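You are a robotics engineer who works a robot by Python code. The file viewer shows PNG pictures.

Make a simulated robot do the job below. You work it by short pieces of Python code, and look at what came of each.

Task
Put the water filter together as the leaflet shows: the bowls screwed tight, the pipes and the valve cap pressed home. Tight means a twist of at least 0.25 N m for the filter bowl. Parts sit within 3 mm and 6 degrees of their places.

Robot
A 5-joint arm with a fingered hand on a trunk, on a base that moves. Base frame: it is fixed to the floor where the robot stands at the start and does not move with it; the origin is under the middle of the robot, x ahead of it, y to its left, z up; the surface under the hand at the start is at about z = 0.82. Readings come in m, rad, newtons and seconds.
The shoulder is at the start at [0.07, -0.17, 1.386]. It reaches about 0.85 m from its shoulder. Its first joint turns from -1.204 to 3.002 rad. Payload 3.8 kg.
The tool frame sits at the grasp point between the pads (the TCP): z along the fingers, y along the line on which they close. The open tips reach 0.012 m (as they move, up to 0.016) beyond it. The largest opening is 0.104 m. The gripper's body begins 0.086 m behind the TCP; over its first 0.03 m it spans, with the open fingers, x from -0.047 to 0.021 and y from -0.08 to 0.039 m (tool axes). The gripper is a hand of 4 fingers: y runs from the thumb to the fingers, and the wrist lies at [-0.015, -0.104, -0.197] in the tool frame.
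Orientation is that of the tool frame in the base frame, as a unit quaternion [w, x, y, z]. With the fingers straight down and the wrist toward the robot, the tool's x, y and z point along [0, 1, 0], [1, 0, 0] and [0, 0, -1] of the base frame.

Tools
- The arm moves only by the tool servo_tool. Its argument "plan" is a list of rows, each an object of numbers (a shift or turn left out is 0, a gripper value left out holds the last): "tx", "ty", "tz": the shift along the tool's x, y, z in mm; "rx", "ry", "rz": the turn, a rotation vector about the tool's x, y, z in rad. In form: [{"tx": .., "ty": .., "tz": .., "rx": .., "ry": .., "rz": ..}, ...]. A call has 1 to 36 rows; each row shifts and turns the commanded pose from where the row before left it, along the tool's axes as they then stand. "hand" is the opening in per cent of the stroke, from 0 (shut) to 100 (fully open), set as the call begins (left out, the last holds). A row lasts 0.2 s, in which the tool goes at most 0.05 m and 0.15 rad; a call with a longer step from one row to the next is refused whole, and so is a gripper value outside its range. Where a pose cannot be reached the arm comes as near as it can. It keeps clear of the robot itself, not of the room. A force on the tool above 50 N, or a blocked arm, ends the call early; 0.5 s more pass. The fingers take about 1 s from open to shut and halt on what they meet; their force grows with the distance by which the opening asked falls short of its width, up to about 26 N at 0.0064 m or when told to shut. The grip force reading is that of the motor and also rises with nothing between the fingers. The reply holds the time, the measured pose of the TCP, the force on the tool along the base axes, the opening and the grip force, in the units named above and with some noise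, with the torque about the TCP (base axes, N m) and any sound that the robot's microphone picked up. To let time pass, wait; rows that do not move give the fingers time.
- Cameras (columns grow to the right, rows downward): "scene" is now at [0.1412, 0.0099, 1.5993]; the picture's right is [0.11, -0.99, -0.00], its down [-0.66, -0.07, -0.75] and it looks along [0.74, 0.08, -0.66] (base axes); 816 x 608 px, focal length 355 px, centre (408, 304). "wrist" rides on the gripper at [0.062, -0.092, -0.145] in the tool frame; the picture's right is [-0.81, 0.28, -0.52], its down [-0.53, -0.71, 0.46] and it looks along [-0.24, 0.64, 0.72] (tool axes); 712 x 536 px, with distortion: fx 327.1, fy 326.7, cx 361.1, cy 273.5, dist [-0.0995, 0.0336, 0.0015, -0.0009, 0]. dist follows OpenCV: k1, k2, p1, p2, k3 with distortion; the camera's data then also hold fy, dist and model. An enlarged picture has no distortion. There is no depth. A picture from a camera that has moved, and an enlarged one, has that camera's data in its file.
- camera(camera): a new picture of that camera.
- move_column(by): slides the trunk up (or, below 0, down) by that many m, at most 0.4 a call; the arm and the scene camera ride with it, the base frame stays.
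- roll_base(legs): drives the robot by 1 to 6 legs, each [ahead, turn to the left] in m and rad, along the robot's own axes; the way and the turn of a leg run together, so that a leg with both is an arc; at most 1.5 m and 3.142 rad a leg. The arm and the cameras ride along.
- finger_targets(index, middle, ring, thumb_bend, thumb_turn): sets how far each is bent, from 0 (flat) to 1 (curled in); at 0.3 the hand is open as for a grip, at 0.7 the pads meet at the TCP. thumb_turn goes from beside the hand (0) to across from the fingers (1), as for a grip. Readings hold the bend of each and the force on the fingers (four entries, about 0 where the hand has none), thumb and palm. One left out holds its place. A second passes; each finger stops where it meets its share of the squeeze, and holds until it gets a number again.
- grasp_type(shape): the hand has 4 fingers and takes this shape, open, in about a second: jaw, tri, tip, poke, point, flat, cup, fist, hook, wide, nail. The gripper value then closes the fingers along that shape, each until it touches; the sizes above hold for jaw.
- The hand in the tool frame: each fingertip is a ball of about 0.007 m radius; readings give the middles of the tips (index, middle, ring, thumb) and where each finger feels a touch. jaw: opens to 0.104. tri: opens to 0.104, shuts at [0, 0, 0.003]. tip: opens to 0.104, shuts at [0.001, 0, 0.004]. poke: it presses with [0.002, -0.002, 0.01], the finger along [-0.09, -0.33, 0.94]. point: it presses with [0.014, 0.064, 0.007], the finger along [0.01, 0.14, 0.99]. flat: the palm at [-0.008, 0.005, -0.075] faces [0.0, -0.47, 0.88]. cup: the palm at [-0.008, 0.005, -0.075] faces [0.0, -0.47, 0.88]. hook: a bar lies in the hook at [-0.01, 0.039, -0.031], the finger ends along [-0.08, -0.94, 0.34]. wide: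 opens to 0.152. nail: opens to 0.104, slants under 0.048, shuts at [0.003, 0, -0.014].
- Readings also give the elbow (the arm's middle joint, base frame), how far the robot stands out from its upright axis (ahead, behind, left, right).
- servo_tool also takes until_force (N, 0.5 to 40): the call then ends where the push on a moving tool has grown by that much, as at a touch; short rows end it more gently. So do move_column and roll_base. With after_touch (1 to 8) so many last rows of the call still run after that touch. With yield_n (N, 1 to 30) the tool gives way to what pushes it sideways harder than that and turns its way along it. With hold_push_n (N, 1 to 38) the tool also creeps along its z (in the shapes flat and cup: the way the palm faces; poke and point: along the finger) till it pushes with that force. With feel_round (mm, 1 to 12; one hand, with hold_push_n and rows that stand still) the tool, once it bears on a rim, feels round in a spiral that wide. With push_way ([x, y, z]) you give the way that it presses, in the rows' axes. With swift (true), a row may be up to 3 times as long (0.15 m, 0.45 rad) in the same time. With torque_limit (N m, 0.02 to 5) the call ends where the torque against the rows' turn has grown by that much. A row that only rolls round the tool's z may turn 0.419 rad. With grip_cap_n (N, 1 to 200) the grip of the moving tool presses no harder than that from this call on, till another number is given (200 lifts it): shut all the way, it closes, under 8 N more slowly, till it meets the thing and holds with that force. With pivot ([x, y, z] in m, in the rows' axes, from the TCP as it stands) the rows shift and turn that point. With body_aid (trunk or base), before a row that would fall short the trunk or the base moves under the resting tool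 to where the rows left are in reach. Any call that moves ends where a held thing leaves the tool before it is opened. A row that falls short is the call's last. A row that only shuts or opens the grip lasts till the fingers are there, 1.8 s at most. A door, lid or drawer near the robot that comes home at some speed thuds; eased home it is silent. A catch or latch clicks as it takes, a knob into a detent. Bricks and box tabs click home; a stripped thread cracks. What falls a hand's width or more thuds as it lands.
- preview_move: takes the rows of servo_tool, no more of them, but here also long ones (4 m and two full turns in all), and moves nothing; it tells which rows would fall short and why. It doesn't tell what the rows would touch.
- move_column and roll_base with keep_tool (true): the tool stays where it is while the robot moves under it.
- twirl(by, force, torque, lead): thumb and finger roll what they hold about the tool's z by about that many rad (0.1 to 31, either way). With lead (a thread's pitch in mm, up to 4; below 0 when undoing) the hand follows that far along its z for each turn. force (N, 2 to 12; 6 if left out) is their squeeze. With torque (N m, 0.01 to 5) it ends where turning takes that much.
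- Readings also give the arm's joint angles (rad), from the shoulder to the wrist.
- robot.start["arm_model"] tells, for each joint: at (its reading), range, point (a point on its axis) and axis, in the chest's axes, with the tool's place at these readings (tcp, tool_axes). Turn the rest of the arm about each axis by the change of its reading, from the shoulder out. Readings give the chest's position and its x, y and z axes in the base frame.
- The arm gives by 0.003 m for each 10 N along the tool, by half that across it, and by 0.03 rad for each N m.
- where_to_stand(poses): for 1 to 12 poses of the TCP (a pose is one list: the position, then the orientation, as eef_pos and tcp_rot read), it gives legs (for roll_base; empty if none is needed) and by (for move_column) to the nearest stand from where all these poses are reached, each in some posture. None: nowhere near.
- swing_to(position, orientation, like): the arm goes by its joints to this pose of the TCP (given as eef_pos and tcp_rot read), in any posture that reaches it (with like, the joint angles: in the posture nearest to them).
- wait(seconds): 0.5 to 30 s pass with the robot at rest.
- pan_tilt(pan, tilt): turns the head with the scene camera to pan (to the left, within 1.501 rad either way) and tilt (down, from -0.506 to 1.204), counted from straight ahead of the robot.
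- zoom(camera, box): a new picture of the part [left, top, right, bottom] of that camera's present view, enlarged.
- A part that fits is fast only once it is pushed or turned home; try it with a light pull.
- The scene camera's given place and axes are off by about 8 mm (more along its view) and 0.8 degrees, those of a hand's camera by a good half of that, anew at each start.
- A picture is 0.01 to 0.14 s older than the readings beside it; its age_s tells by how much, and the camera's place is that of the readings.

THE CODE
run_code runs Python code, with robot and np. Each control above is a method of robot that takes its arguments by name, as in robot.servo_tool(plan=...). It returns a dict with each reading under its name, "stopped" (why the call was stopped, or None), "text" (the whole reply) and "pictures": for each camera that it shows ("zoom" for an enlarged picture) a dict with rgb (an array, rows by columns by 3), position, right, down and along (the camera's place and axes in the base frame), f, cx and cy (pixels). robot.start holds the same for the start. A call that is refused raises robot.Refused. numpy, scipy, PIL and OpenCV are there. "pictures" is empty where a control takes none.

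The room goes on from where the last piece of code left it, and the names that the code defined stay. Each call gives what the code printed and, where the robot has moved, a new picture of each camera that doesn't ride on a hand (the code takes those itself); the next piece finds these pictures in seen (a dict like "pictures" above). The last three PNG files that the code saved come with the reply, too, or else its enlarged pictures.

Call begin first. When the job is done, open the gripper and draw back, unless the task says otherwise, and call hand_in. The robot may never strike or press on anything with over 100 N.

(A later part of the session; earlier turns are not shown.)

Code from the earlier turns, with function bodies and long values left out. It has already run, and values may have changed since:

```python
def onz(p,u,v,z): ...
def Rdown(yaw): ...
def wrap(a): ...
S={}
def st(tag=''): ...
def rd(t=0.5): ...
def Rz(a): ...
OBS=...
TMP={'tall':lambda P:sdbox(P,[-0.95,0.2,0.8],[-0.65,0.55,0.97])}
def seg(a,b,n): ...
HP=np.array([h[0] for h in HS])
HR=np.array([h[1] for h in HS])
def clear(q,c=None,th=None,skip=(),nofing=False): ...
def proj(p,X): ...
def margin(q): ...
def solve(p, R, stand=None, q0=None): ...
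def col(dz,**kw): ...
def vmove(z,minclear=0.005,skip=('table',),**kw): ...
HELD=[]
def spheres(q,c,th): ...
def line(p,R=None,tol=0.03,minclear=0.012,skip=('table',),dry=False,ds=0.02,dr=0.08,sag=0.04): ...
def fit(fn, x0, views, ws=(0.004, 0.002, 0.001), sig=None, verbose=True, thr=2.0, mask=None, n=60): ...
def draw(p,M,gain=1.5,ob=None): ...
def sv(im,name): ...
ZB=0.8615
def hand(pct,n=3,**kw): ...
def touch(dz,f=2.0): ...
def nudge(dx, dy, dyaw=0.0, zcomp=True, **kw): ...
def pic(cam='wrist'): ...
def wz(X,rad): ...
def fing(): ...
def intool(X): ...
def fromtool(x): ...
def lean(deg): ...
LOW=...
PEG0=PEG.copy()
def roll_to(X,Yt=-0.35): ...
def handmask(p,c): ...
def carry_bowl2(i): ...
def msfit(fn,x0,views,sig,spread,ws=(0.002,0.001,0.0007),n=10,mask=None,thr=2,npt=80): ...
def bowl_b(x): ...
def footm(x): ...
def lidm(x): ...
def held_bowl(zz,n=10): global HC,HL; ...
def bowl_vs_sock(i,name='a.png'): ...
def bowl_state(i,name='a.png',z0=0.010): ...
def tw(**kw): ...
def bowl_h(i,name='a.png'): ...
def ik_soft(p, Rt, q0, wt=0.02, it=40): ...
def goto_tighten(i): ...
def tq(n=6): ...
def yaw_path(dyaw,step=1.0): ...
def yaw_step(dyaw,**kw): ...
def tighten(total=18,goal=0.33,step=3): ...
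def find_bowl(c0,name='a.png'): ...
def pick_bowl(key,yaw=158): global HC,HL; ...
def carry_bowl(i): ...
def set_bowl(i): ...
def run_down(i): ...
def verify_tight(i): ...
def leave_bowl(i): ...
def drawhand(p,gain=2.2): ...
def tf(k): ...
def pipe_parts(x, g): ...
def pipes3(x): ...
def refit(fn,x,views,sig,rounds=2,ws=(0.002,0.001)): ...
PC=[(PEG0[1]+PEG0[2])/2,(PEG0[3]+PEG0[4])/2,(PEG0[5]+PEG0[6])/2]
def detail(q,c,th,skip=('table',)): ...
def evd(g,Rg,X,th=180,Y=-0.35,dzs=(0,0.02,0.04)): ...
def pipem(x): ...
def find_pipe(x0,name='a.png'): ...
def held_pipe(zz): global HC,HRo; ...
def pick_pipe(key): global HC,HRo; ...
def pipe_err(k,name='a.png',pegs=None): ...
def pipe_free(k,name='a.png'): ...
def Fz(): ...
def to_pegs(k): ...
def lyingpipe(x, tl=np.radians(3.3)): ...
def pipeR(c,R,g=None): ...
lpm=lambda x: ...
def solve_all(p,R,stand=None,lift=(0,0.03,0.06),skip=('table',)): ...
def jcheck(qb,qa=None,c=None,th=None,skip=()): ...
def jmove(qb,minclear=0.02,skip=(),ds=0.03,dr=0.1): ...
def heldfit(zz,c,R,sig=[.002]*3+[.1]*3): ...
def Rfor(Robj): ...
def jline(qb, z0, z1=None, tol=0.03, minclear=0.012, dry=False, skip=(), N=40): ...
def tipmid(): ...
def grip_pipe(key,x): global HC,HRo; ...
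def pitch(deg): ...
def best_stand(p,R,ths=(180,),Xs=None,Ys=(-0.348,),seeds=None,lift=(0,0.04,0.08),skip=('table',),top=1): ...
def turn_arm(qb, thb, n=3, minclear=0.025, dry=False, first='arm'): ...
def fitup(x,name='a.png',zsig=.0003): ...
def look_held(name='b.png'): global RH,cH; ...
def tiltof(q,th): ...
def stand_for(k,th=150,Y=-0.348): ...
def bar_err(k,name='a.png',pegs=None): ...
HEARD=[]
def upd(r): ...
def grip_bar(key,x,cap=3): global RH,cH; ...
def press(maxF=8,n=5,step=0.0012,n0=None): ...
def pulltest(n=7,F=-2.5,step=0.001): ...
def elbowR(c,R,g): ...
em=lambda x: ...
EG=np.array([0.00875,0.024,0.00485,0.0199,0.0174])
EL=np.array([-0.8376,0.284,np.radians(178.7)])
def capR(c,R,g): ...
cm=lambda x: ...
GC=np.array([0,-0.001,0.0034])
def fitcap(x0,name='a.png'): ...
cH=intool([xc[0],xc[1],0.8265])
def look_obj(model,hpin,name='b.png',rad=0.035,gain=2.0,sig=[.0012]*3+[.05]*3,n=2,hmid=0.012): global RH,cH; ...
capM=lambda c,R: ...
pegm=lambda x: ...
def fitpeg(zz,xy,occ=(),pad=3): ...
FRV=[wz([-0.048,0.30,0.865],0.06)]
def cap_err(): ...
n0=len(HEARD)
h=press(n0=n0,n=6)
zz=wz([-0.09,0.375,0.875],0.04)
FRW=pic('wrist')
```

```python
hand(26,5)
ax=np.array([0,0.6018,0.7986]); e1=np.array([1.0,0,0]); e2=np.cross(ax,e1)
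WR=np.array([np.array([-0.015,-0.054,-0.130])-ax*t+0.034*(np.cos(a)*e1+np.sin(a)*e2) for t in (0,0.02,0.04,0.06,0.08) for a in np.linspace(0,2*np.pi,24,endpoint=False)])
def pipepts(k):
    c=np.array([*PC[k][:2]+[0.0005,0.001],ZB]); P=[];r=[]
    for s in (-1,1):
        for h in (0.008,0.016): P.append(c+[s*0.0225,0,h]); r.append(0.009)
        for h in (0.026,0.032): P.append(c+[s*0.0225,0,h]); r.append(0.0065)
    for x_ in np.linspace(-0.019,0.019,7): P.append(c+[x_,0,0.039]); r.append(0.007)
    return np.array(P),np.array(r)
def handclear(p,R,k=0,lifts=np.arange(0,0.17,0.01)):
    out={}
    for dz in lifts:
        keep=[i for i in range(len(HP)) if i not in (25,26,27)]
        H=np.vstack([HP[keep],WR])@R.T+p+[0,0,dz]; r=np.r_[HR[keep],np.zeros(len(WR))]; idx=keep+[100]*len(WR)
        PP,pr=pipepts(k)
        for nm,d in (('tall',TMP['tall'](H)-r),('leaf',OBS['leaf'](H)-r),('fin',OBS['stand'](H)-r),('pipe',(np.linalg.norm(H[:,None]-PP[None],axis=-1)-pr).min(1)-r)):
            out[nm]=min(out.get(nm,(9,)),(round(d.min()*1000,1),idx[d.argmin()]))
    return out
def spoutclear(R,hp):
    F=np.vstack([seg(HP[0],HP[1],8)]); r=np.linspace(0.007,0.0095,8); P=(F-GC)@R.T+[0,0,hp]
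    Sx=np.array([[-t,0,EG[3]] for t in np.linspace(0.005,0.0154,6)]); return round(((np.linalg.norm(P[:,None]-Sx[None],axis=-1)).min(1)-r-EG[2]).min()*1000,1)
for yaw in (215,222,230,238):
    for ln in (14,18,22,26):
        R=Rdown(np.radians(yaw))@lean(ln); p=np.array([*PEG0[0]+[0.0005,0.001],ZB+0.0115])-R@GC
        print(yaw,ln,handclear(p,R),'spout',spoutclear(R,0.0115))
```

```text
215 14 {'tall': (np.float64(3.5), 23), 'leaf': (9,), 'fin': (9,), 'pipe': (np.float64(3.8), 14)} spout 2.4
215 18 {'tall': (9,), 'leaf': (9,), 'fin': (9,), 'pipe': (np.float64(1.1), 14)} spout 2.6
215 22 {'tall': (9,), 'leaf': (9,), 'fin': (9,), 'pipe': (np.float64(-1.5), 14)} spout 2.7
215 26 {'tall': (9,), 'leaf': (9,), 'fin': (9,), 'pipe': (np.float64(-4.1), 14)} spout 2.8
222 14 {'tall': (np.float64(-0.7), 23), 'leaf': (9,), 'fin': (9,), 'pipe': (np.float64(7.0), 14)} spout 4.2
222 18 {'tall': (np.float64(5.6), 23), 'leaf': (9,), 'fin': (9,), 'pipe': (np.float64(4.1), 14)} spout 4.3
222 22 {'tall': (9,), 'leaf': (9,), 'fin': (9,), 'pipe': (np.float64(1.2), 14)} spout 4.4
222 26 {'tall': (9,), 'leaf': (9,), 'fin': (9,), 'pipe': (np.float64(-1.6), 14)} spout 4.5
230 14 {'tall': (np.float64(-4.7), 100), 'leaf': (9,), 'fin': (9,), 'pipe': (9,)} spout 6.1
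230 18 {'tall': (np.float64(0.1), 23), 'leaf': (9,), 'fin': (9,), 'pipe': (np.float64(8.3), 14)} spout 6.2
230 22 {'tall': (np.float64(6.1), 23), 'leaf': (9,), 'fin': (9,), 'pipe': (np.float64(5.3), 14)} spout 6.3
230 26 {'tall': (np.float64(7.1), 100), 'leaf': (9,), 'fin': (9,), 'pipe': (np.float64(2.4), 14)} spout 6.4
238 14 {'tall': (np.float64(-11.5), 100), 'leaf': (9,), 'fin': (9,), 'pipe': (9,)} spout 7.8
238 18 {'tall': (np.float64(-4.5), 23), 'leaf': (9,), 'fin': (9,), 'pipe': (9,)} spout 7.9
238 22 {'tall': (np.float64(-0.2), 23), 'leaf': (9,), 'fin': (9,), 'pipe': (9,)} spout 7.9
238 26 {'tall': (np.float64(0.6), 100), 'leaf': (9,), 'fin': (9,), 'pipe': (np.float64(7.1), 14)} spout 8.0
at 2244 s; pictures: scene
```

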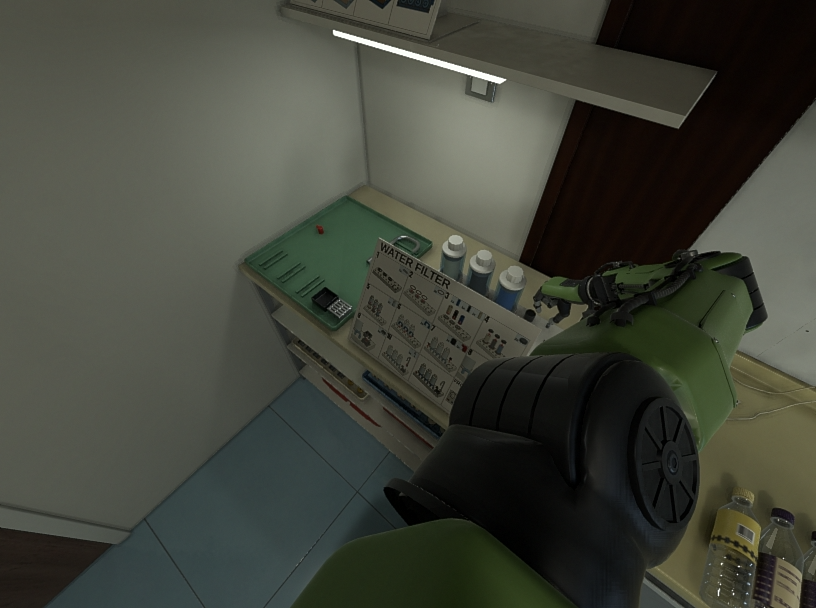

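```python
TE=lean(22); RE=Rdown(np.radians(229))@TE; bred=LOW.pop('red')
SDE=[np.array([-0.95,1.4,1.2,0.8,0.3])]
def armclear(q,c,th):
    P,r=spheres(q,np.array(c),th); P=P[26:]; r=r[26:]
    return min((round(float((f(P)-r).min()),4),k,int((f(P)-r).argmin())+26) for k,f in list(OBS.items())+[('tall',TMP['tall'])] if k!='table')
pE=np.array([*PEG0[0],ZB+0.012])-RE@GC
for th in (180,170,160):
    for X in np.arange(-0.25,0.11,0.05):
        s=solve(pE,RE,(X,-0.348,np.radians(th)),SDE[0])
        if s is not None and margin(s[0])>0.03: print(th,round(X,2),np.round(s[0],2),round(s[1],2),round(s[2],3),min(armclear(s[0],[X,-0.348,s[1]+dz],np.radians(th)) for dz in (0,0.05,0.1,0.15)))
for b in best_stand([-0.8376,0.284,0.842],Rdown(np.radians(228))@TE,seeds=SDE,top=3): print(b)
LOW['red']=bred
```

```text
180 -0.25 [-0.99  1.16  0.87  0.99  0.25] 1.37 0.109 (-0.0016, 'tall', 26)
180 -0.2 [-0.97  1.23  0.94  0.91  0.33] 1.36 0.112 (-0.0016, 'tall', 26)
180 -0.15 [-0.94  1.31  1.    0.84  0.42] 1.35 0.112 (-0.0016, 'tall', 26)
180 -0.1 [-0.92  1.41  1.05  0.79  0.51] 1.32 0.111 (-0.0016, 'tall', 26)
180 -0.05 [-0.89  1.51  1.07  0.76  0.62] 1.29 0.108 (-0.0016, 'tall', 26)
180 -0.0 [-0.86  1.62  1.07  0.76  0.73] 1.25 0.101 (-0.0016, 'tall', 26)
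180 0.05 [-0.83  1.75  1.04  0.8   0.86] 1.19 0.09 (-0.0016, 'tall', 26)
180 0.1 [-0.78  1.9   0.95  0.9   1.02] 1.12 0.068 (-0.0016, 'tall', 26)
170 -0.25 [-1.    1.36  1.08  0.87  0.32] 1.34 0.115 (-0.0016, 'tall', 26)
170 -0.2 [-0.97  1.45  1.15  0.8   0.4 ] 1.33 0.115 (-0.0016, 'tall', 26)
170 -0.15 [-0.93  1.54  1.2   0.75  0.5 ] 1.3 0.114 (-0.0016, 'tall', 26)
170 -0.1 [-0.89  1.64  1.23  0.72  0.61] 1.27 0.11 (-0.0016, 'tall', 26)
170 -0.05 [-0.84  1.76  1.23  0.72  0.74] 1.22 0.104 (-0.0016, 'tall', 26)
170 -0.0 [-0.79  1.89  1.21  0.76  0.88] 1.16 0.091 (-0.0016, 'tall', 26)
170 0.05 [-0.71  2.05  1.11  0.88  1.06] 1.07 0.062 (-0.0016, 'tall', 26)
160 -0.25 [-0.97  1.59  1.25  0.79  0.4 ] 1.3 0.116 (-0.0016, 'tall', 26)
160 -0.2 [-0.92  1.68  1.31  0.74  0.51] 1.27 0.114 (-0.0016, 'tall', 26)
160 -0.15 [-0.87  1.79  1.34  0.71  0.63] 1.23 0.11 (-0.0016, 'tall', 26)
160 -0.1 [-0.8   1.91  1.36  0.72  0.76] 1.18 0.101 (-0.0016, 'tall', 26)
160 -0.05 [-0.71  2.05  1.32  0.79  0.93] 1.1 0.08 (-0.0016, 'tall', 26)
(np.float64(0.0387), (0.073, 'wall', 11), np.float64(-0.6), -0.348, 180, np.float64(1.31), np.float64(0.112), array([-0.93,  1.33,  1.01,  0.82,  0.45]))
(np.float64(0.0386), (0.073, 'wall', 11), np.float64(-0.56), -0.348, 180, np.float64(1.29), np.float64(0.111), array([-0.91,  1.41,  1.05,  0.78,  0.52]))
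(np.float64(0.0384), (0.073, 'wall', 11), np.float64(-0.52), -0.348, 180, np.float64(1.26), np.float64(0.109), array([-0.89,  1.49,  1.07,  0.75,  0.61]))
at 2244 s; pictures: none, as the robot has not moved
```

```python
print(line((-0.075,0.29,0.975),Rdown(np.pi))); print(line((-0.16,0.275,1.01),Rdown(np.pi))); print(line((S['c'][0]-0.32,0.275,1.04),Rdown(np.pi))); st()
roll_to(-0.52); rd(); st()
RE1=Rdown(np.radians(228))@TE
print(line((-0.8376,0.284,0.93),RE1)); vmove(0.88,until_force=3); rd(); st()
em2=lambda x:elbowR(np.array([x[0],x[1],0.8265]),Rz(x[2]),EG)
def fitel(x0,name='a.png'):
    zz=wz([x0[0],x0[1],0.84],0.03); x=fit(em2,x0,[zz],sig=[.005,.005,.1],ws=(0.004,0.002,0.001,0.0006),mask=handmask); sv(draw(zz,em2(x),1.7),name)
    print('off',(intool([x[0],x[1],fromtool(GC)[2]])-GC)*1000,np.degrees(x[2])); return x
xe=fitel(EL)
```

```text
(0.0336, 'tall', 3)
(0.0318, 'tall', 11)
(0.0432, 'tall', 12)
 p [-224.3  276.5 1039.8] yaw -179.9 tilt 0.3 F [0.2, -1.5, -0.4] T [-0.01, -0.01, 0.01] open 0.0293 gf 0.1 | chest [ 0.096 -0.351  1.48 ] th -179.8 q [-0.92  1.5   1.18  0.39  1.51] 
 p [-847.8  272.2 1040.3] yaw -179.7 tilt 0.3 F [-0.19, 0.11, -0.02] T [0.02, -0.01, 0.03] open 0.0293 gf 0.0 | chest [-0.525 -0.355  1.479] th -179.6 q [-0.92  1.5   1.18  0.39  1.51] 
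(0.0538, 'wall', 20)
 p [-838.7  284.4  880.4] yaw -132.1 tilt 21.7 F [0.22, 0.31, 0.07] T [-0.03, 0.0, 0.0] open 0.0293 gf 0.0 | chest [-0.528 -0.355  1.299] th -179.6 q [-0.89  1.48  1.03  0.79  0.61] 
fit [-837.89  284.95 3114.23] n 87 med 0.10 mm inl 1.00
off [ 1.3899  0.0755 -0.5521] 178.43211542171846
at 2271 s; pictures: scene, a.png
```

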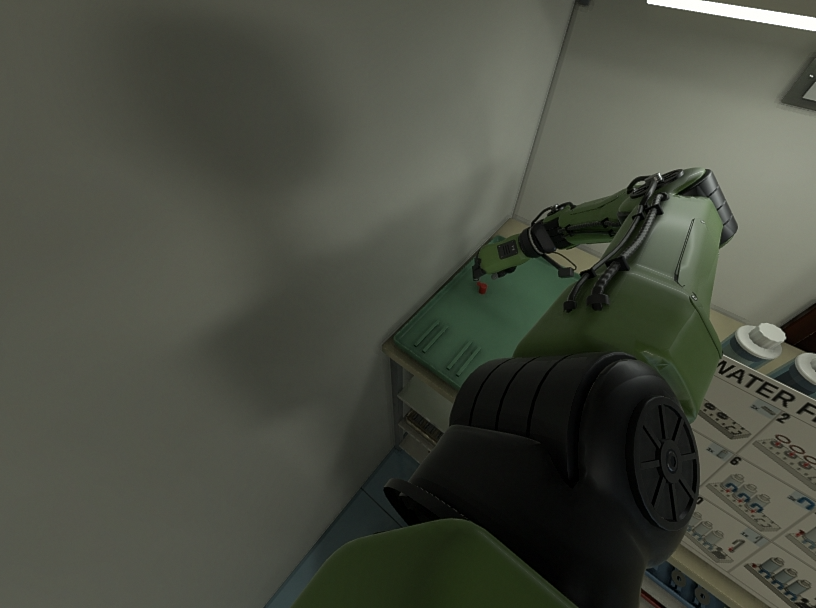

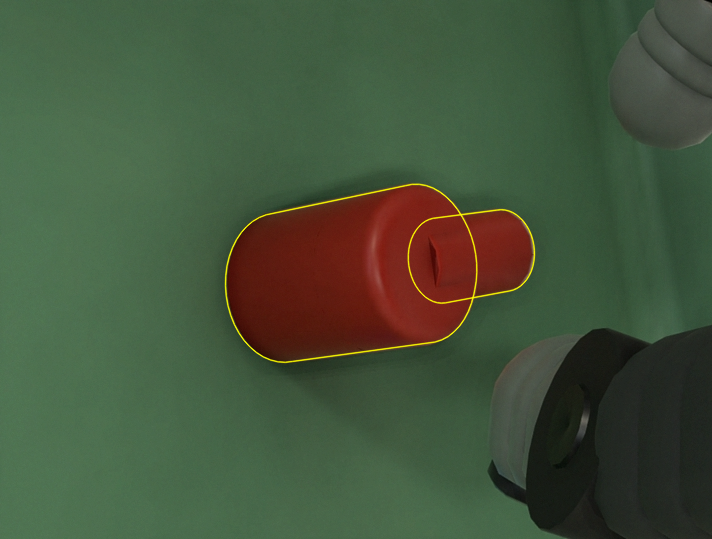

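```python
LOW.pop('red'); hand(29,5)
nudge(*(xe[:2]-fromtool(GC)[:2])); r=touch(fromtool(GC)[2]-0.8405,2.0); print(r['stopped']); rd(); st(); fing()
xe=fitel(xe); e=xe[:2]-fromtool(GC)[:2]
if np.linalg.norm(e)>0.0008: nudge(*e); rd(); xe=fitel(xe)
print('pinch height',fromtool(GC)[2]-0.8265); hE=fromtool(GC)[2]-0.8265
hand(0,9,grip_cap_n=3.5); rd(); st(); fing(); cH=intool([xe[0],xe[1],0.8265]); RH=S['R'].T@Rz(xe[2]); col(0.012)
HELD[:]=[(cH+RH@[0,0,0.01],0.01)]
elM=lambda c,R:elbowR(c,R,EG)
look_obj(elM,hE,rad=0.03,gain=1.7,sig=[.0008]*3+[.05]*3); upd(robot.wait(seconds=8)); look_obj(elM,hE,'c.png',rad=0.03,gain=1.7,sig=[.0008]*3+[.05]*3);
```

```text
None
 p [-838.1  283.7  843.4] yaw -132.3 tilt 21.8 F [-0.06, -0.15, 0.17] T [0.01, -0.03, 0.0] open 0.0327 gf 0.1 | chest [-0.525 -0.355  1.266] th -179.6 q [-0.89  1.47  1.03  0.78  0.6 ] 
  touch None ff [0.1, 0.0, 0.0, 0.1, 0.0, 0.0] tips [[-0.1, 22.7, 4.0], [-9.1, -4.2, -46.9], [-25.6, -7.0, -55.1], [0.2, -22.7, 2.4]]
fit [-837.87  285.51 3105.81] n 45 med 0.06 mm inl 1.00
off [ 0.1983 -0.574  -0.0823] 177.94994915779145
pinch height 0.013738274733164468
 p [-838.   283.7  843.5] yaw -132.3 tilt 21.8 F [0.11, 0.37, 0.49] T [0.01, 0.01, -0.02] open 0.0133 gf 3.5 | chest [-0.525 -0.356  1.266] th -179.6 q [-0.89  1.47  1.03  0.78  0.6 ] 
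  touch [[-0.001, 0.0091, 0.0036], None, None, [-0.0002, -0.0083, 0.0025]] ff [2.7, 0.1, 0.1, 0.0, 3.3, 0.0] tips [[0.6, 13.9, 4.7], [-8.9, -2.7, -54.2], [-25.6, -6.0, -60.2], [-0.3, -15.3, 3.4]]
t 2282 pin in tool [ 0.1 -1.5  3.5] ZXY [178.   0.   0.] open 13.4 gf 3.7 [[0.6, 13.9, 4.7], [-0.3, -15.3, 3.4]]
t 2290 pin in tool [ 0.1 -1.6  3.5] ZXY [177.7  -0.2   0.1] open 15.4 gf 3.6 [[0.6, 13.9, 4.7], [0.1, -14.6, 2.0]]
at 2290 s; pictures: scene, a.png, b.png, c.png
```

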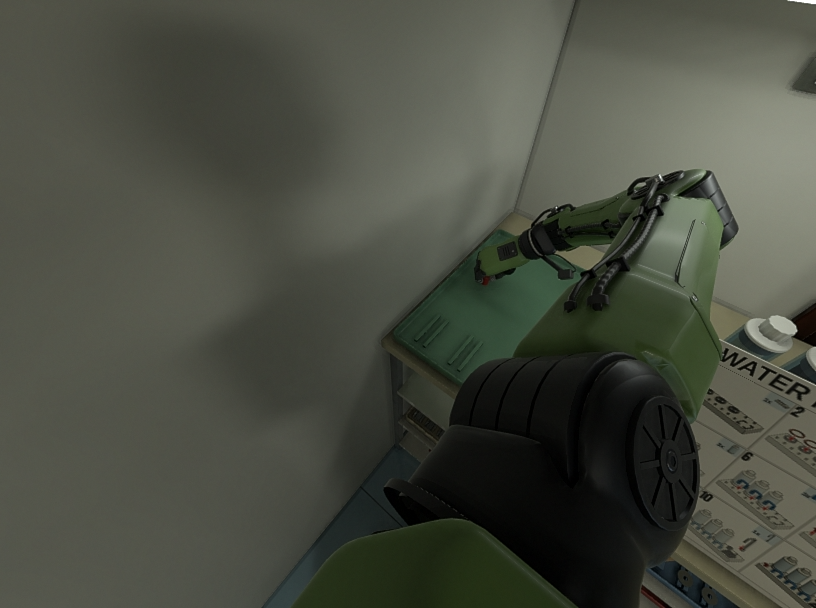

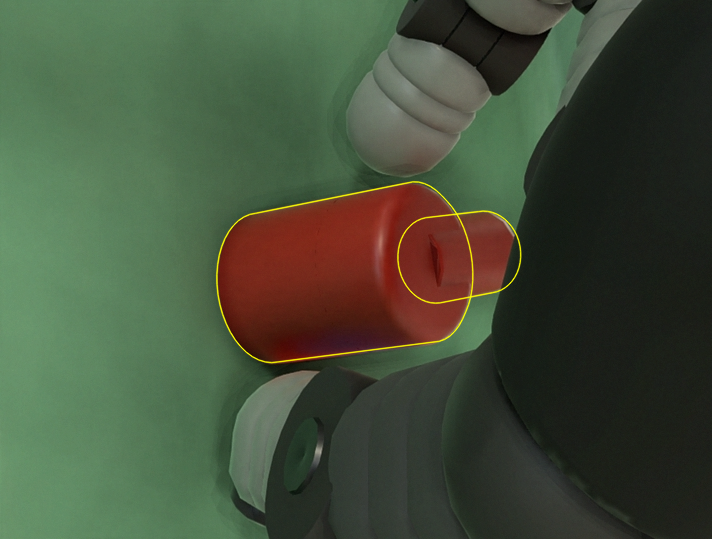

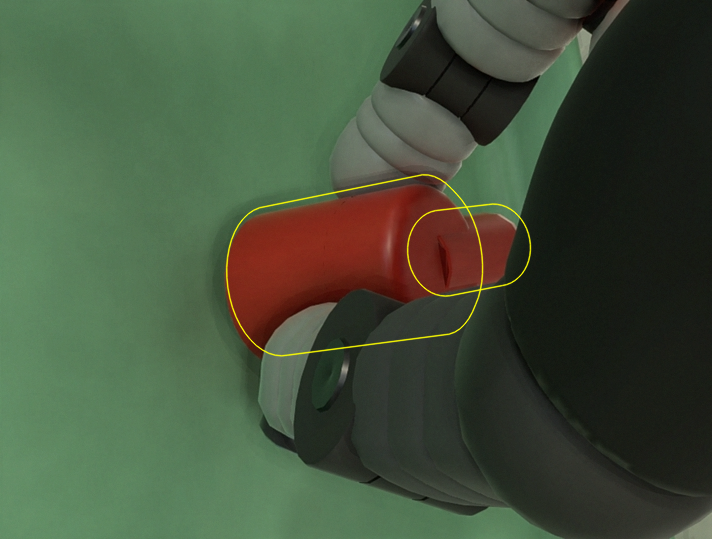

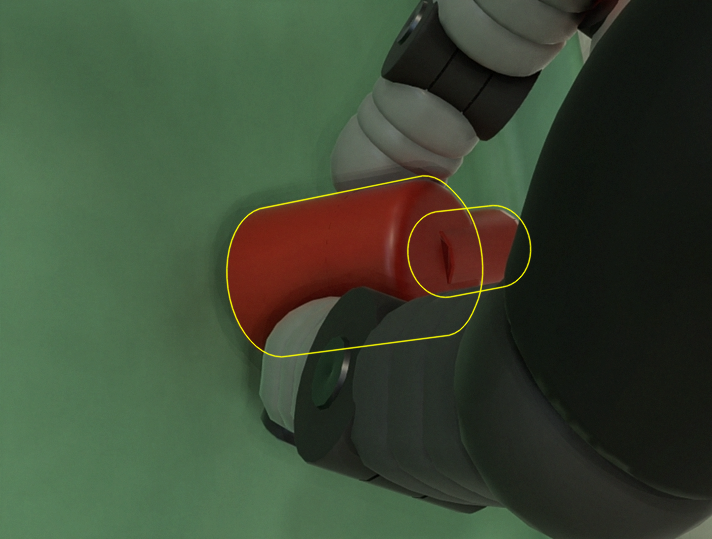

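```python
_handmask=handmask
def thumbmask(p,c):
    P=S['p']+HP@S['R'].T; d=(P-p['position'])@p['along']; k=(d>0.03); k[25:]=False; k[:12]=False
    uv=proj(p,P[k]); r=HR[k]*p['f']/d[k]*1.2
    return (np.linalg.norm(c[:,None]-uv[None],axis=-1)>r).all(1)
handmask=thumbmask
lookE=lambda nm='b.png':look_obj(elM,hE,nm,rad=0.03,gain=1.7,sig=[.0008]*3+[.05]*3)
lookE(); upd(robot.wait(seconds=4)); lookE()
vmove(1.0); roll_to(-0.11); rd(); st()
Rt=Rz(np.radians(179.5))@RH.T; pT=np.array([*PEG0[0]+[0.0005,0.001],ZB])-Rt@cH; print(pT, np.degrees(np.arctan2(Rt[1,1],Rt[0,1]))%360)
print(line((pT[0]-0.003,pT[1]-0.003,0.985),Rt,minclear=0.005)); st()
print([clear(S['q'],S['c']+[0,0,z-S['p'][2]],skip=('table',)) for z in np.arange(0.98,0.87,-0.02)])
vmove(0.92,minclear=-0.004,until_force=3); rd(); st(); c,R=lookE()
w=pic('wrist'); sv(np.clip(w['rgb']*1.5,0,255).astype(np.uint8),'c.png')
```

```text
t 2291 pin in tool [ 0.  -1.7  3.6] ZXY [177.7  -0.    0.1] open 15.4 gf 3.5 [[0.6, 13.9, 4.7], [0.1, -14.6, 2.0]]
t 2295 pin in tool [-0.  -1.8  3.6] ZXY [177.7   0.1   0. ] open 13.7 gf 3.2 [[0.2, 13.6, 4.2], [0.1, -15.1, 2.7]]
 p [-409.7  285.1  999.3] yaw -132.5 tilt 21.8 F [0.47, 0.09, -0.06] T [-0.04, 0.01, -0.05] open 0.0138 gf 3.4 | chest [-0.102 -0.352  1.419] th -179.8 q [-0.89  1.47  1.03  0.79  0.61] 
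[-0.3753  0.2826  0.8786] 229.47118634161671
(0.0228, 'tall', 13)
 p [-377.5  282.7  985.6] yaw -130.7 tilt 22.1 F [0.0, 1.0, 0.0] T [0.0, -0.02, 0.02] open 0.0138 gf 3.5 | chest [-0.1   -0.351  1.427] th -179.8 q [-0.91  1.41  1.02  0.81  0.51] 
[(0.0194, 'tall', 13), (0.0142, 'tall', 14), (0.0111, 'tall', 15), (0.0107, 'tall', 15), (0.01, 'tall', 25), (-0.0021, 'low', 14)]
 p [-377.3  281.5  918.7] yaw -130.5 tilt 22.1 F [0.05, -0.12, 0.17] T [0.0, 0.02, -0.02] open 0.0138 gf 3.5 | chest [-0.1   -0.353  1.359] th -179.8 q [-0.91  1.41  1.02  0.82  0.51] 
t 2309 pin in tool [-0.3 -1.9  3.6] ZXY [179.6  -0.   -0.3] open 13.8 gf 3.6 [[0.2, 13.6, 4.2], [0.5, -14.1, 2.9]]
at 2309 s; pictures: scene, b.png, c.png
```

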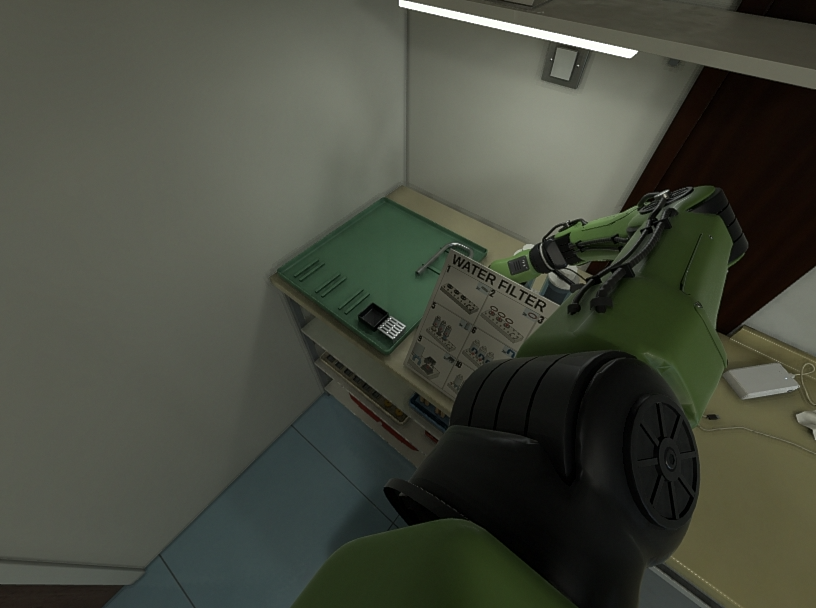

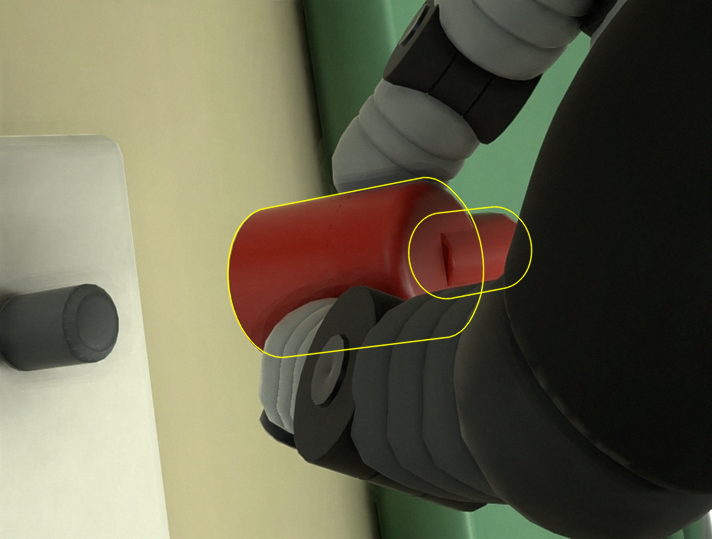

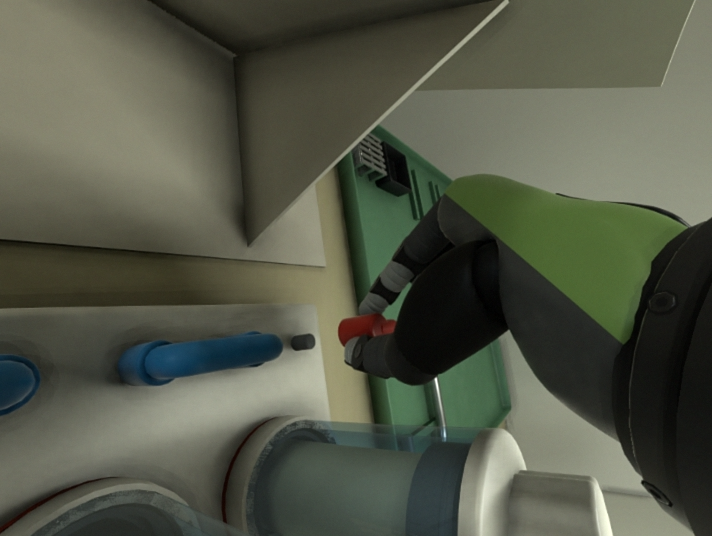

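```python
def el_err():
    c,R=lookE(); M=elM(c,R); zz=wz([-0.372,0.284,(c[2]+ZB)/2+0.008],0.04)
    Mp=pipem([PC[0][0]+0.0005,PC[0][1]+0.001,ZB-0.0008,-0.01,0,0])
    g=fitpeg(zz,PEG0[0]+[0.001,0.0],M+Mp); sv(draw(zz,M+pegm(g)+Mp,1.7),'a.png'); e=g-c[:2]; ey=wrap(np.radians(179.5)-np.arctan2(R[1,0],R[0,0]))
    print('err',e*1000,np.degrees(ey),'above peg %.1f'%((c[2]-ZB-0.014)*1000)); return e,ey
e,ey=el_err(); nudge(*e); e,ey=el_err()
if np.linalg.norm(e)>0.0006: nudge(*e)
vmove(S['p'][2]-0.018,minclear=-0.004,until_force=2.5); st(); e,ey=el_err()
```

```text
t 2309 pin in tool [-0.3 -2.   3.7] ZXY [179.6  -0.2  -0.3] open 15.1 gf 3.1 [[1.1, 13.0, 3.2], [-0.5, -16.4, 3.2]]
fit [-373.45  285.31] n 59 med 0.06 mm inl 1.00
err [3.6809 1.2018] -0.08309171115373575 above peg 26.1
t 2311 pin in tool [-0.4 -2.1  3.7] ZXY [179.3  -0.3  -0.3] open 15.1 gf 3.5 [[1.1, 13.0, 3.2], [-0.5, -16.4, 3.2]]
fit [-376.34  285.07] n 59 med 0.03 mm inl 1.00
err [-1.0364  0.4177] 0.19264891735647183 above peg 28.4
 p [-376.9  283.   902.3] yaw -130.8 tilt 22.0 F [0.1, 0.1, 0.2] T [-0.01, 0.02, 0.02] open 0.0139 gf 3.4 | chest [-0.1   -0.353  1.342] th -179.8 q [-0.92  1.41  1.02  0.82  0.51] 
t 2315 pin in tool [-0.4 -2.1  3.7] ZXY [179.2   0.1  -0.3] open 13.9 gf 3.1 [[0.2, 12.7, 3.6], [0.5, -14.9, 3.0]]
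fit [-375.85  285.8 ] n 56 med 0.02 mm inl 0.98
err [1.193  0.1484] 0.28702962834622536 above peg 9.8
at 2315 s; pictures: scene, b.png, a.png
```

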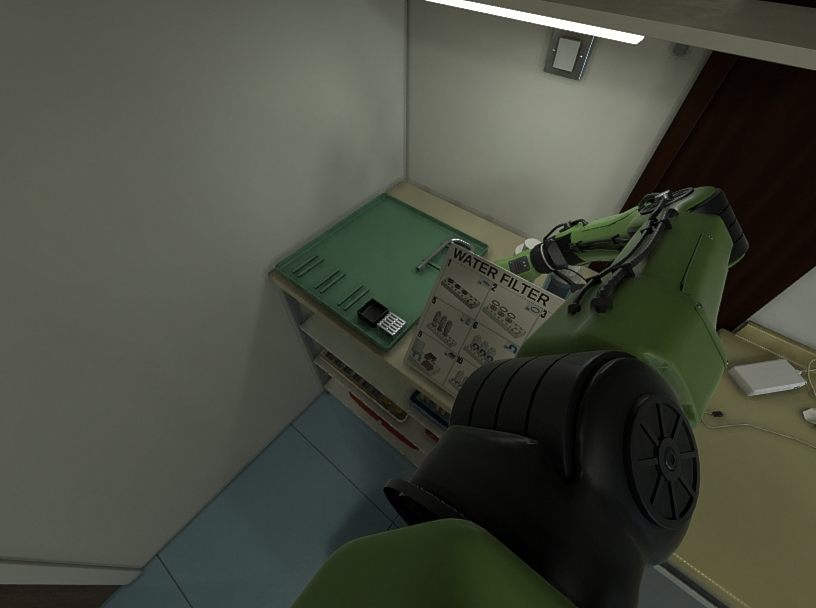

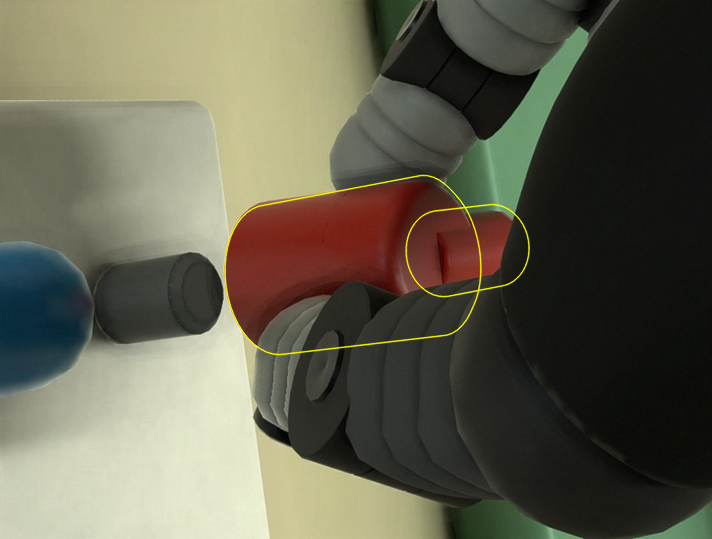

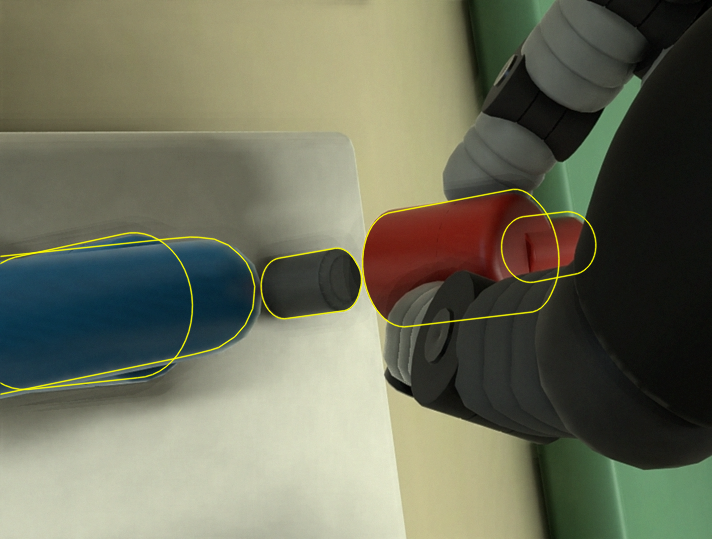

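```python
nudge(0.0007,0.0001)
for k in range(3):
    h=fromtool(cH)[2]-ZB+0.0003
    r=touch(h,2.5); print(r['stopped']); rd(); st(); fing(); c,R=lookE(); print('underside above base mm',(c[2]-ZB)*1000)
    if c[2]-ZB<0.001 or Fz()>1.2: break
print(HEARD[-2:])
```

```text
None
 p [-375.5  282.6  878. ] yaw -130.5 tilt 22.1 F [-1.02, -0.49, -0.32] T [-0.04, 0.03, 0.03] open 0.0135 gf 3.8 | chest [-0.1   -0.352  1.32 ] th -179.8 q [-0.92  1.41  1.02  0.82  0.51] 
  touch [[-0.0014, 0.0088, 0.0034], None, None, [0.0007, -0.0086, 0.003]] ff [2.8, 0.0, 0.1, 0.0, 3.4, 0.1] tips [[0.2, 12.7, 3.6], [-8.8, -3.3, -54.7], [-25.6, -6.0, -60.2], [0.5, -14.9, 3.0]]
t 2319 pin in tool [-0.4 -2.2  3.7] ZXY [179.5   0.3  -0.4] open 13.5 gf 3.2 [[0.2, 12.7, 3.6], [0.5, -14.9, 3.0]]
underside above base mm -0.5727812614310102
[(2086.6, 'snap'), (2221.1, 'snap')]
at 2319 s; pictures: scene, b.png
```

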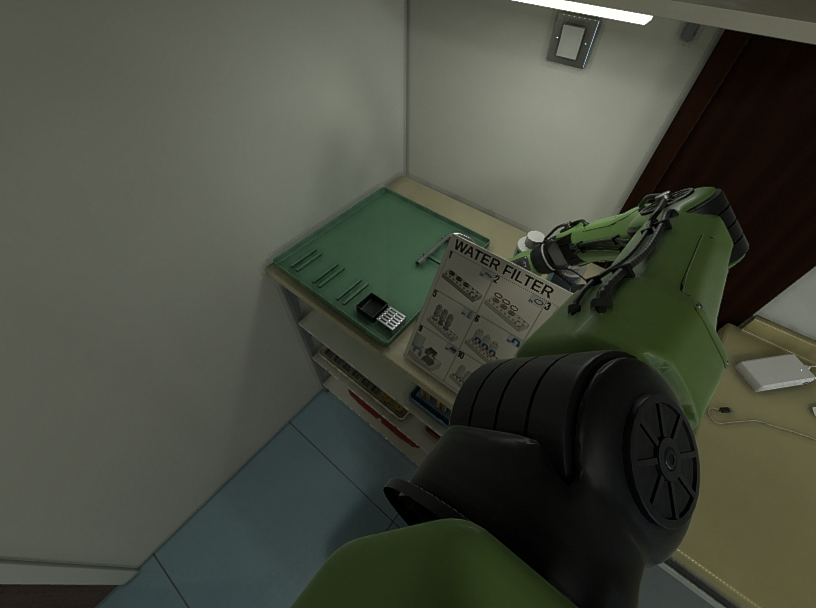

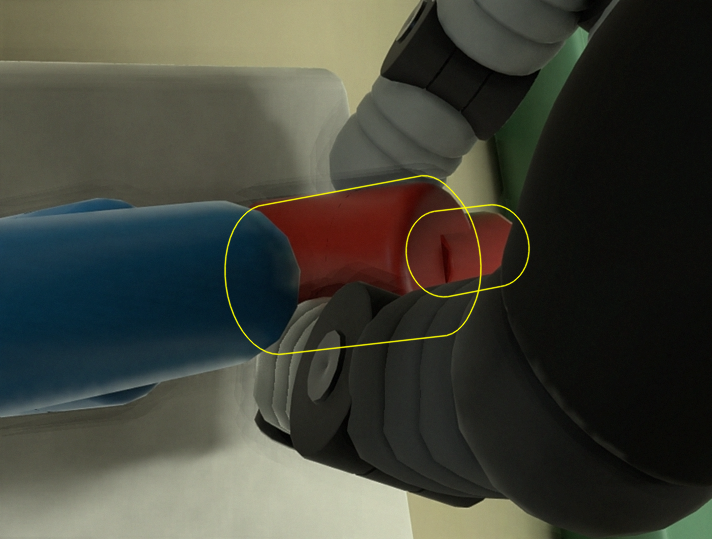

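```python
handmask=_handmask
zE=S['p'][2]; hand(27,6); rd(); st(); fing(); HELD[:]=[]
col(0.04,until_force=2.5); rd(); st()
em3=lambda x:elbowR(np.array([x[0],x[1],ZB-0.0007+x[3]]),Rz(x[2]),EG)
def fitel3(name='a.png'):
    zz=wz([-0.378,0.284,0.875],0.03); x=fit(em3,[-0.3755,0.285,np.pi,0],[zz],sig=[.003,.003,.15,.001],ws=(0.003,0.002,0.001,0.0006),mask=thumbmask,n=90); sv(draw(zz,em3(x),1.7),name); print('yaw',np.degrees(x[2])); return x
x=fitel3()
xp=fitup(np.array([PC[0][0]+0.0005,PC[0][1]+0.001,ZB-0.001,-0.01,0,0]),'b.png',zsig=.001); print('pipe yaw',np.degrees(xp[3]), 'line', np.degrees(np.arctan2(xp[1]-x[1],xp[0]-x[0])))
```

```text
p [-375.7  282.5  878. ] yaw -130.5 tilt 22.1 F [0.42, -0.23, 0.08] T [0.01, 0.01, 0.0] open 0.0284 gf 0.1 | chest [-0.1   -0.352  1.32 ] th -179.8 q [-0.92  1.41  1.02  0.82  0.51] 
  touch None ff [0.0, 0.0, 0.0, 0.0, 0.0, 0.0] tips [[0.0, 21.2, 4.3], [-8.4, -3.6, -46.9], [-25.2, -6.3, -55.7], [-0.1, -22.3, 3.0]]
 p [-375.1  280.9  918.1] yaw -130.5 tilt 22.1 F [-0.14, 0.0, 0.06] T [0.02, 0.01, 0.03] open 0.0284 gf 0.0 | chest [-0.101 -0.353  1.362] th -179.8 q [-0.92  1.4   1.02  0.82  0.51] 
fit [-373.48  284.2  3153.74   -0.29] n 131 med 0.10 mm inl 1.00
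yaw 180.696208184588
fit [-304.8   283.54  860.38   -6.83   -0.     -0.  ] n 117 med 0.09 mm inl 0.96
pipe yaw -0.3914001399293331 line -0.558252247396073
at 2326 s; pictures: scene, a.png, b.png
```

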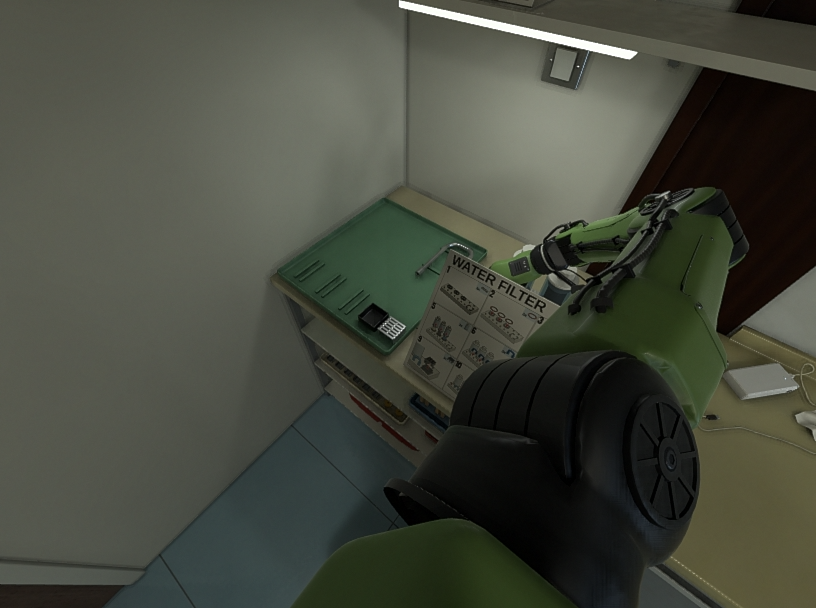

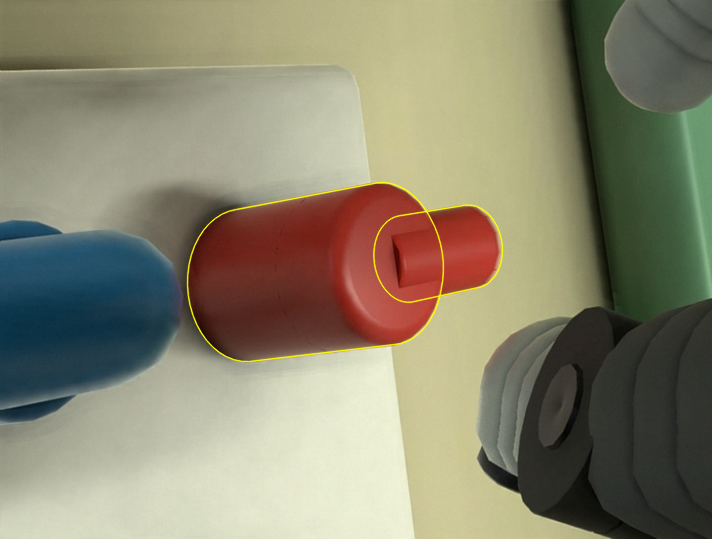

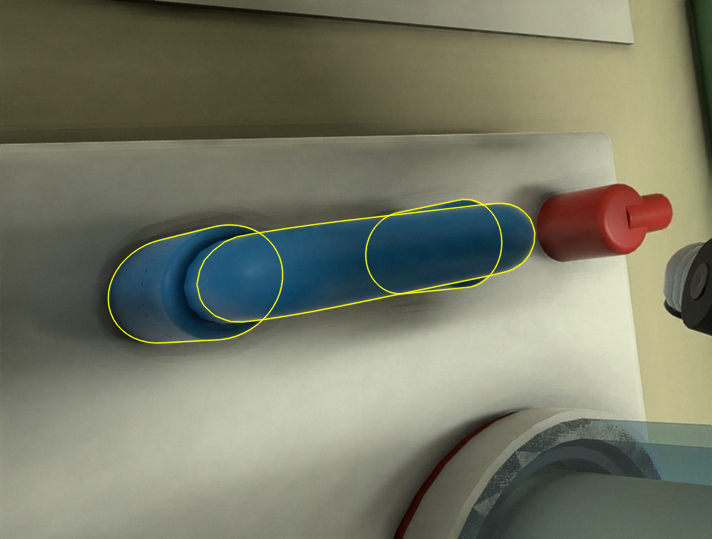

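```python
r=touch(S['p'][2]-zE-0.0008,2.5); print(r['stopped']); rd(); st()
n0=len(HEARD); hand(0,8,grip_cap_n=7); rd(); st(); fing()
h=press(n0=n0,n=6,maxF=10); print(h); fing()
if h: print(pulltest(n=8,step=0.0013)); fing(); col(Fz()*0.0004)
hand(27,6); rd(); st(); col(0.04,until_force=2.5); rd(); x=fitel3()
```

```text
None
 p [-376.2  282.8  879.5] yaw -130.5 tilt 22.3 F [0.28, -0.24, 0.15] T [0.01, -0.01, 0.01] open 0.0284 gf 0.1 | chest [-0.1   -0.352  1.322] th -179.8 q [-0.92  1.4   1.02  0.82  0.51] 
 p [-376.   282.9  879.5] yaw -130.5 tilt 22.3 F [0.17, -0.37, -0.41] T [-0.01, -0.01, -0.01] open 0.0134 gf 7.1 | chest [-0.1   -0.352  1.322] th -179.8 q [-0.92  1.4   1.02  0.82  0.51] 
  touch [[0.0003, 0.0077, 0.0041], None, None, [-0.0002, -0.0099, 0.0036]] ff [6.1, 0.0, 0.0, 0.0, 6.7, 0.0] tips [[0.3, 12.8, 3.8], [-7.8, -2.0, -57.7], [-24.6, -4.8, -66.1], [0.3, -15.1, 2.8]]
   >> heard : snap
 p [-375.6  282.7  878.8] yaw -130.5 tilt 22.3 F [-0.15, -0.8, 2.63] T [0.01, 0.02, 0.02] open 0.0134 gf 7.1 | chest [-0.1   -0.353  1.32 ] th -179.8 q [-0.92  1.41  1.01  0.82  0.51] 
[(2333.5, 'snap')]
  touch [[0.0, 0.008, 0.0037], None, None, [-0.0007, -0.0098, 0.0029]] ff [6.4, 0.1, 0.0, 0.1, 7.2, 0.0] tips [[0.3, 12.8, 3.8], [-7.8, -2.0, -57.7], [-24.6, -4.8, -66.1], [0.3, -15.1, 2.8]]
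 p [-374.5  282.7  880.6] yaw -130.5 tilt 22.1 F [1.58, -0.28, -0.09] T [0.03, -0.03, -0.03] open 0.0136 gf 3.5 | chest [-0.1   -0.353  1.322] th -179.8 q [-0.92  1.4   1.02  0.82  0.51] 
 p [-375.4  282.5  879.7] yaw -130.5 tilt 22.1 F [1.17, 0.02, -1.09] T [-0.03, 0.03, -0.01] open 0.0136 gf 3.1 | chest [-0.1   -0.353  1.322] th -179.8 q [-0.92  1.4   1.02  0.82  0.51] 
 p [-374.6  282.2  881.9] yaw -130.6 tilt 22.1 F [0.7, -0.01, -2.34] T [0.03, 0.05, 0.06] open 0.0134 gf 7.1 | chest [-0.101 -0.352  1.324] th -179.8 q [-0.92  1.4   1.02  0.82  0.51] 
 p [-375.3  281.9  882.4] yaw -130.4 tilt 22.0 F [-0.18, -0.48, -4.26] T [0.01, -0.02, 0.04] open 0.0133 gf 7.5 | chest [-0.101 -0.352  1.324] th -179.8 q [-0.92  1.41  1.02  0.82  0.51] 
True
  touch [[-0.0001, 0.0083, 0.0056], None, None, [0.0007, -0.0106, 0.0036]] ff [5.4, 0.0, 0.0, 0.0, 6.2, 0.0] tips [[2.0, 11.6, 4.1], [-9.6, -1.7, -58.5], [-24.7, -4.3, -65.6], [1.3, -14.8, 3.4]]
 p [-376.1  282.   881.8] yaw -130.6 tilt 22.1 F [0.25, 0.35, -0.17] T [0.01, 0.01, -0.01] open 0.0279 gf 0.1 | chest [-0.101 -0.353  1.324] th -179.8 q [-0.92  1.4   1.02  0.82  0.51] 
fit [-374.81  286.04 3135.48   -0.15] n 130 med 0.10 mm inl 1.00
yaw 179.65002123009418
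at 2345 s; pictures: scene, a.png
```

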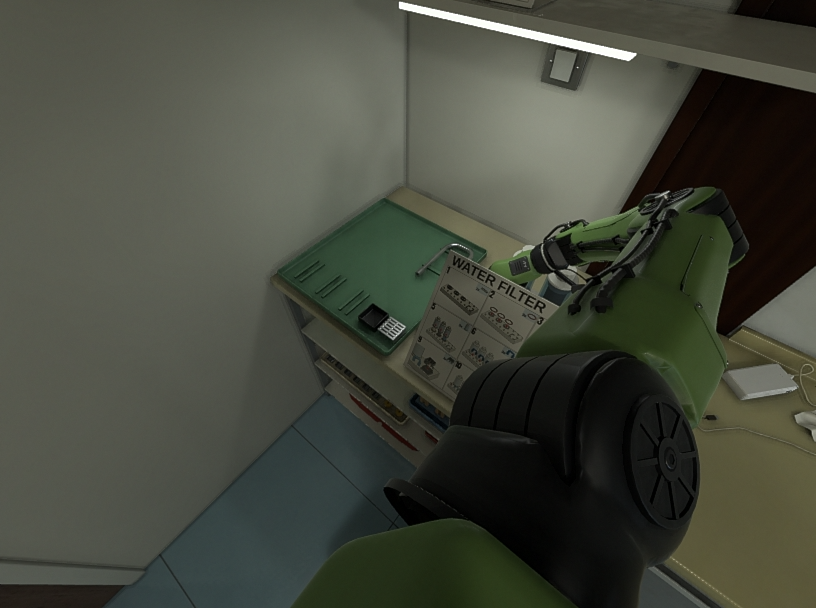

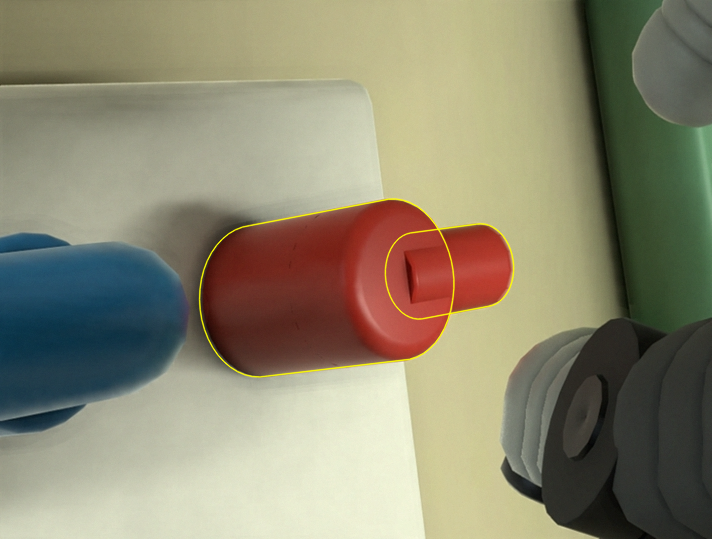

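```python
vmove(1.0,minclear=0.003,until_force=3); st(); LOW['el']=([-0.394,0.275,0.8],[-0.366,0.294,0.886])
def boxpts(c,R,lo,hi): return c+np.array([[x,y,z] for x in (lo[0],hi[0]) for y in (lo[1],hi[1]) for z in (lo[2],hi[2])])@R.T
def frameparts(cx,cy,yaw,g,z=ZB-0.0007):
    ax_,ay_,t,h,L=g; c=np.array([cx,cy,z]); R=Rz(yaw); M=[]
    for s in (-1,1):
        M.append((boxpts(c,R,[s*ax_,-ay_-t,0],[s*(ax_+t),ay_+t,h]),1))
        for u in (-1,1): M.append((boxpts(c,R,[s*ax_,u*ay_,0],[s*(ax_-L),u*(ay_+t),h]),1))
    return M
fm=lambda x:frameparts(x[0],x[1],x[2],x[3:8])
z2=FRV[2]; print([np.round(onz(z2,u,v,ZB+0.005),4) for u,v in ((265,97),(517,172),(153,391),(468,437),(237,184),(200,284))])
x0=[-0.048,0.30,-0.009,0.030,0.030,0.003,0.006,0.018]
P4=np.array([onz(z2,u,v,ZB+0.005) for u,v in ((265,97),(517,172),(153,391),(468,437))]); x0[:2]=P4[:,:2].mean(0); x0[3]=(P4[2:,0].mean()-P4[:2,0].mean())/2-0.003; x0[4]=(P4[[1,3],1].mean()-P4[[0,2],1].mean())/2-0.003; print(x0)
xf=fit(fm,x0,[z2],sig=[.003,.003,.03,.003,.003,.001,.003,.004],ws=(0.002,0.0012,0.0007,0.0005)); sv(draw(z2,fm(xf),1.6),'a.png')
```

```text
p [-376.6  282.1 1000.2] yaw -130.5 tilt 22.1 F [-0.8, -0.2, -0.1] T [0.02, 0.02, 0.0] open 0.0279 gf 0.1 | chest [-0.1   -0.353  1.442] th -179.8 q [-0.92  1.41  1.02  0.82  0.51] 
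[array([-0.0795,  0.2661,  0.8665]), array([-0.0785,  0.332 ,  0.8665]), array([-0.013 ,  0.2651,  0.8665]), array([-0.0129,  0.331 ,  0.8665]), array([-0.0573,  0.2668,  0.8665]), array([-0.0345,  0.2666,  0.8665])]
[np.float64(-0.0459973240934135), np.float64(0.29855057949164304), -0.009, np.float64(0.030018154352817485), np.float64(0.02994785590926591), 0.003, 0.006, 0.018]
fit [-46.   298.18 -15.67  29.86  29.87   3.1    7.08  17.81] n 213 med 0.05 mm inl 1.00
at 2351 s; pictures: scene, a.png
```

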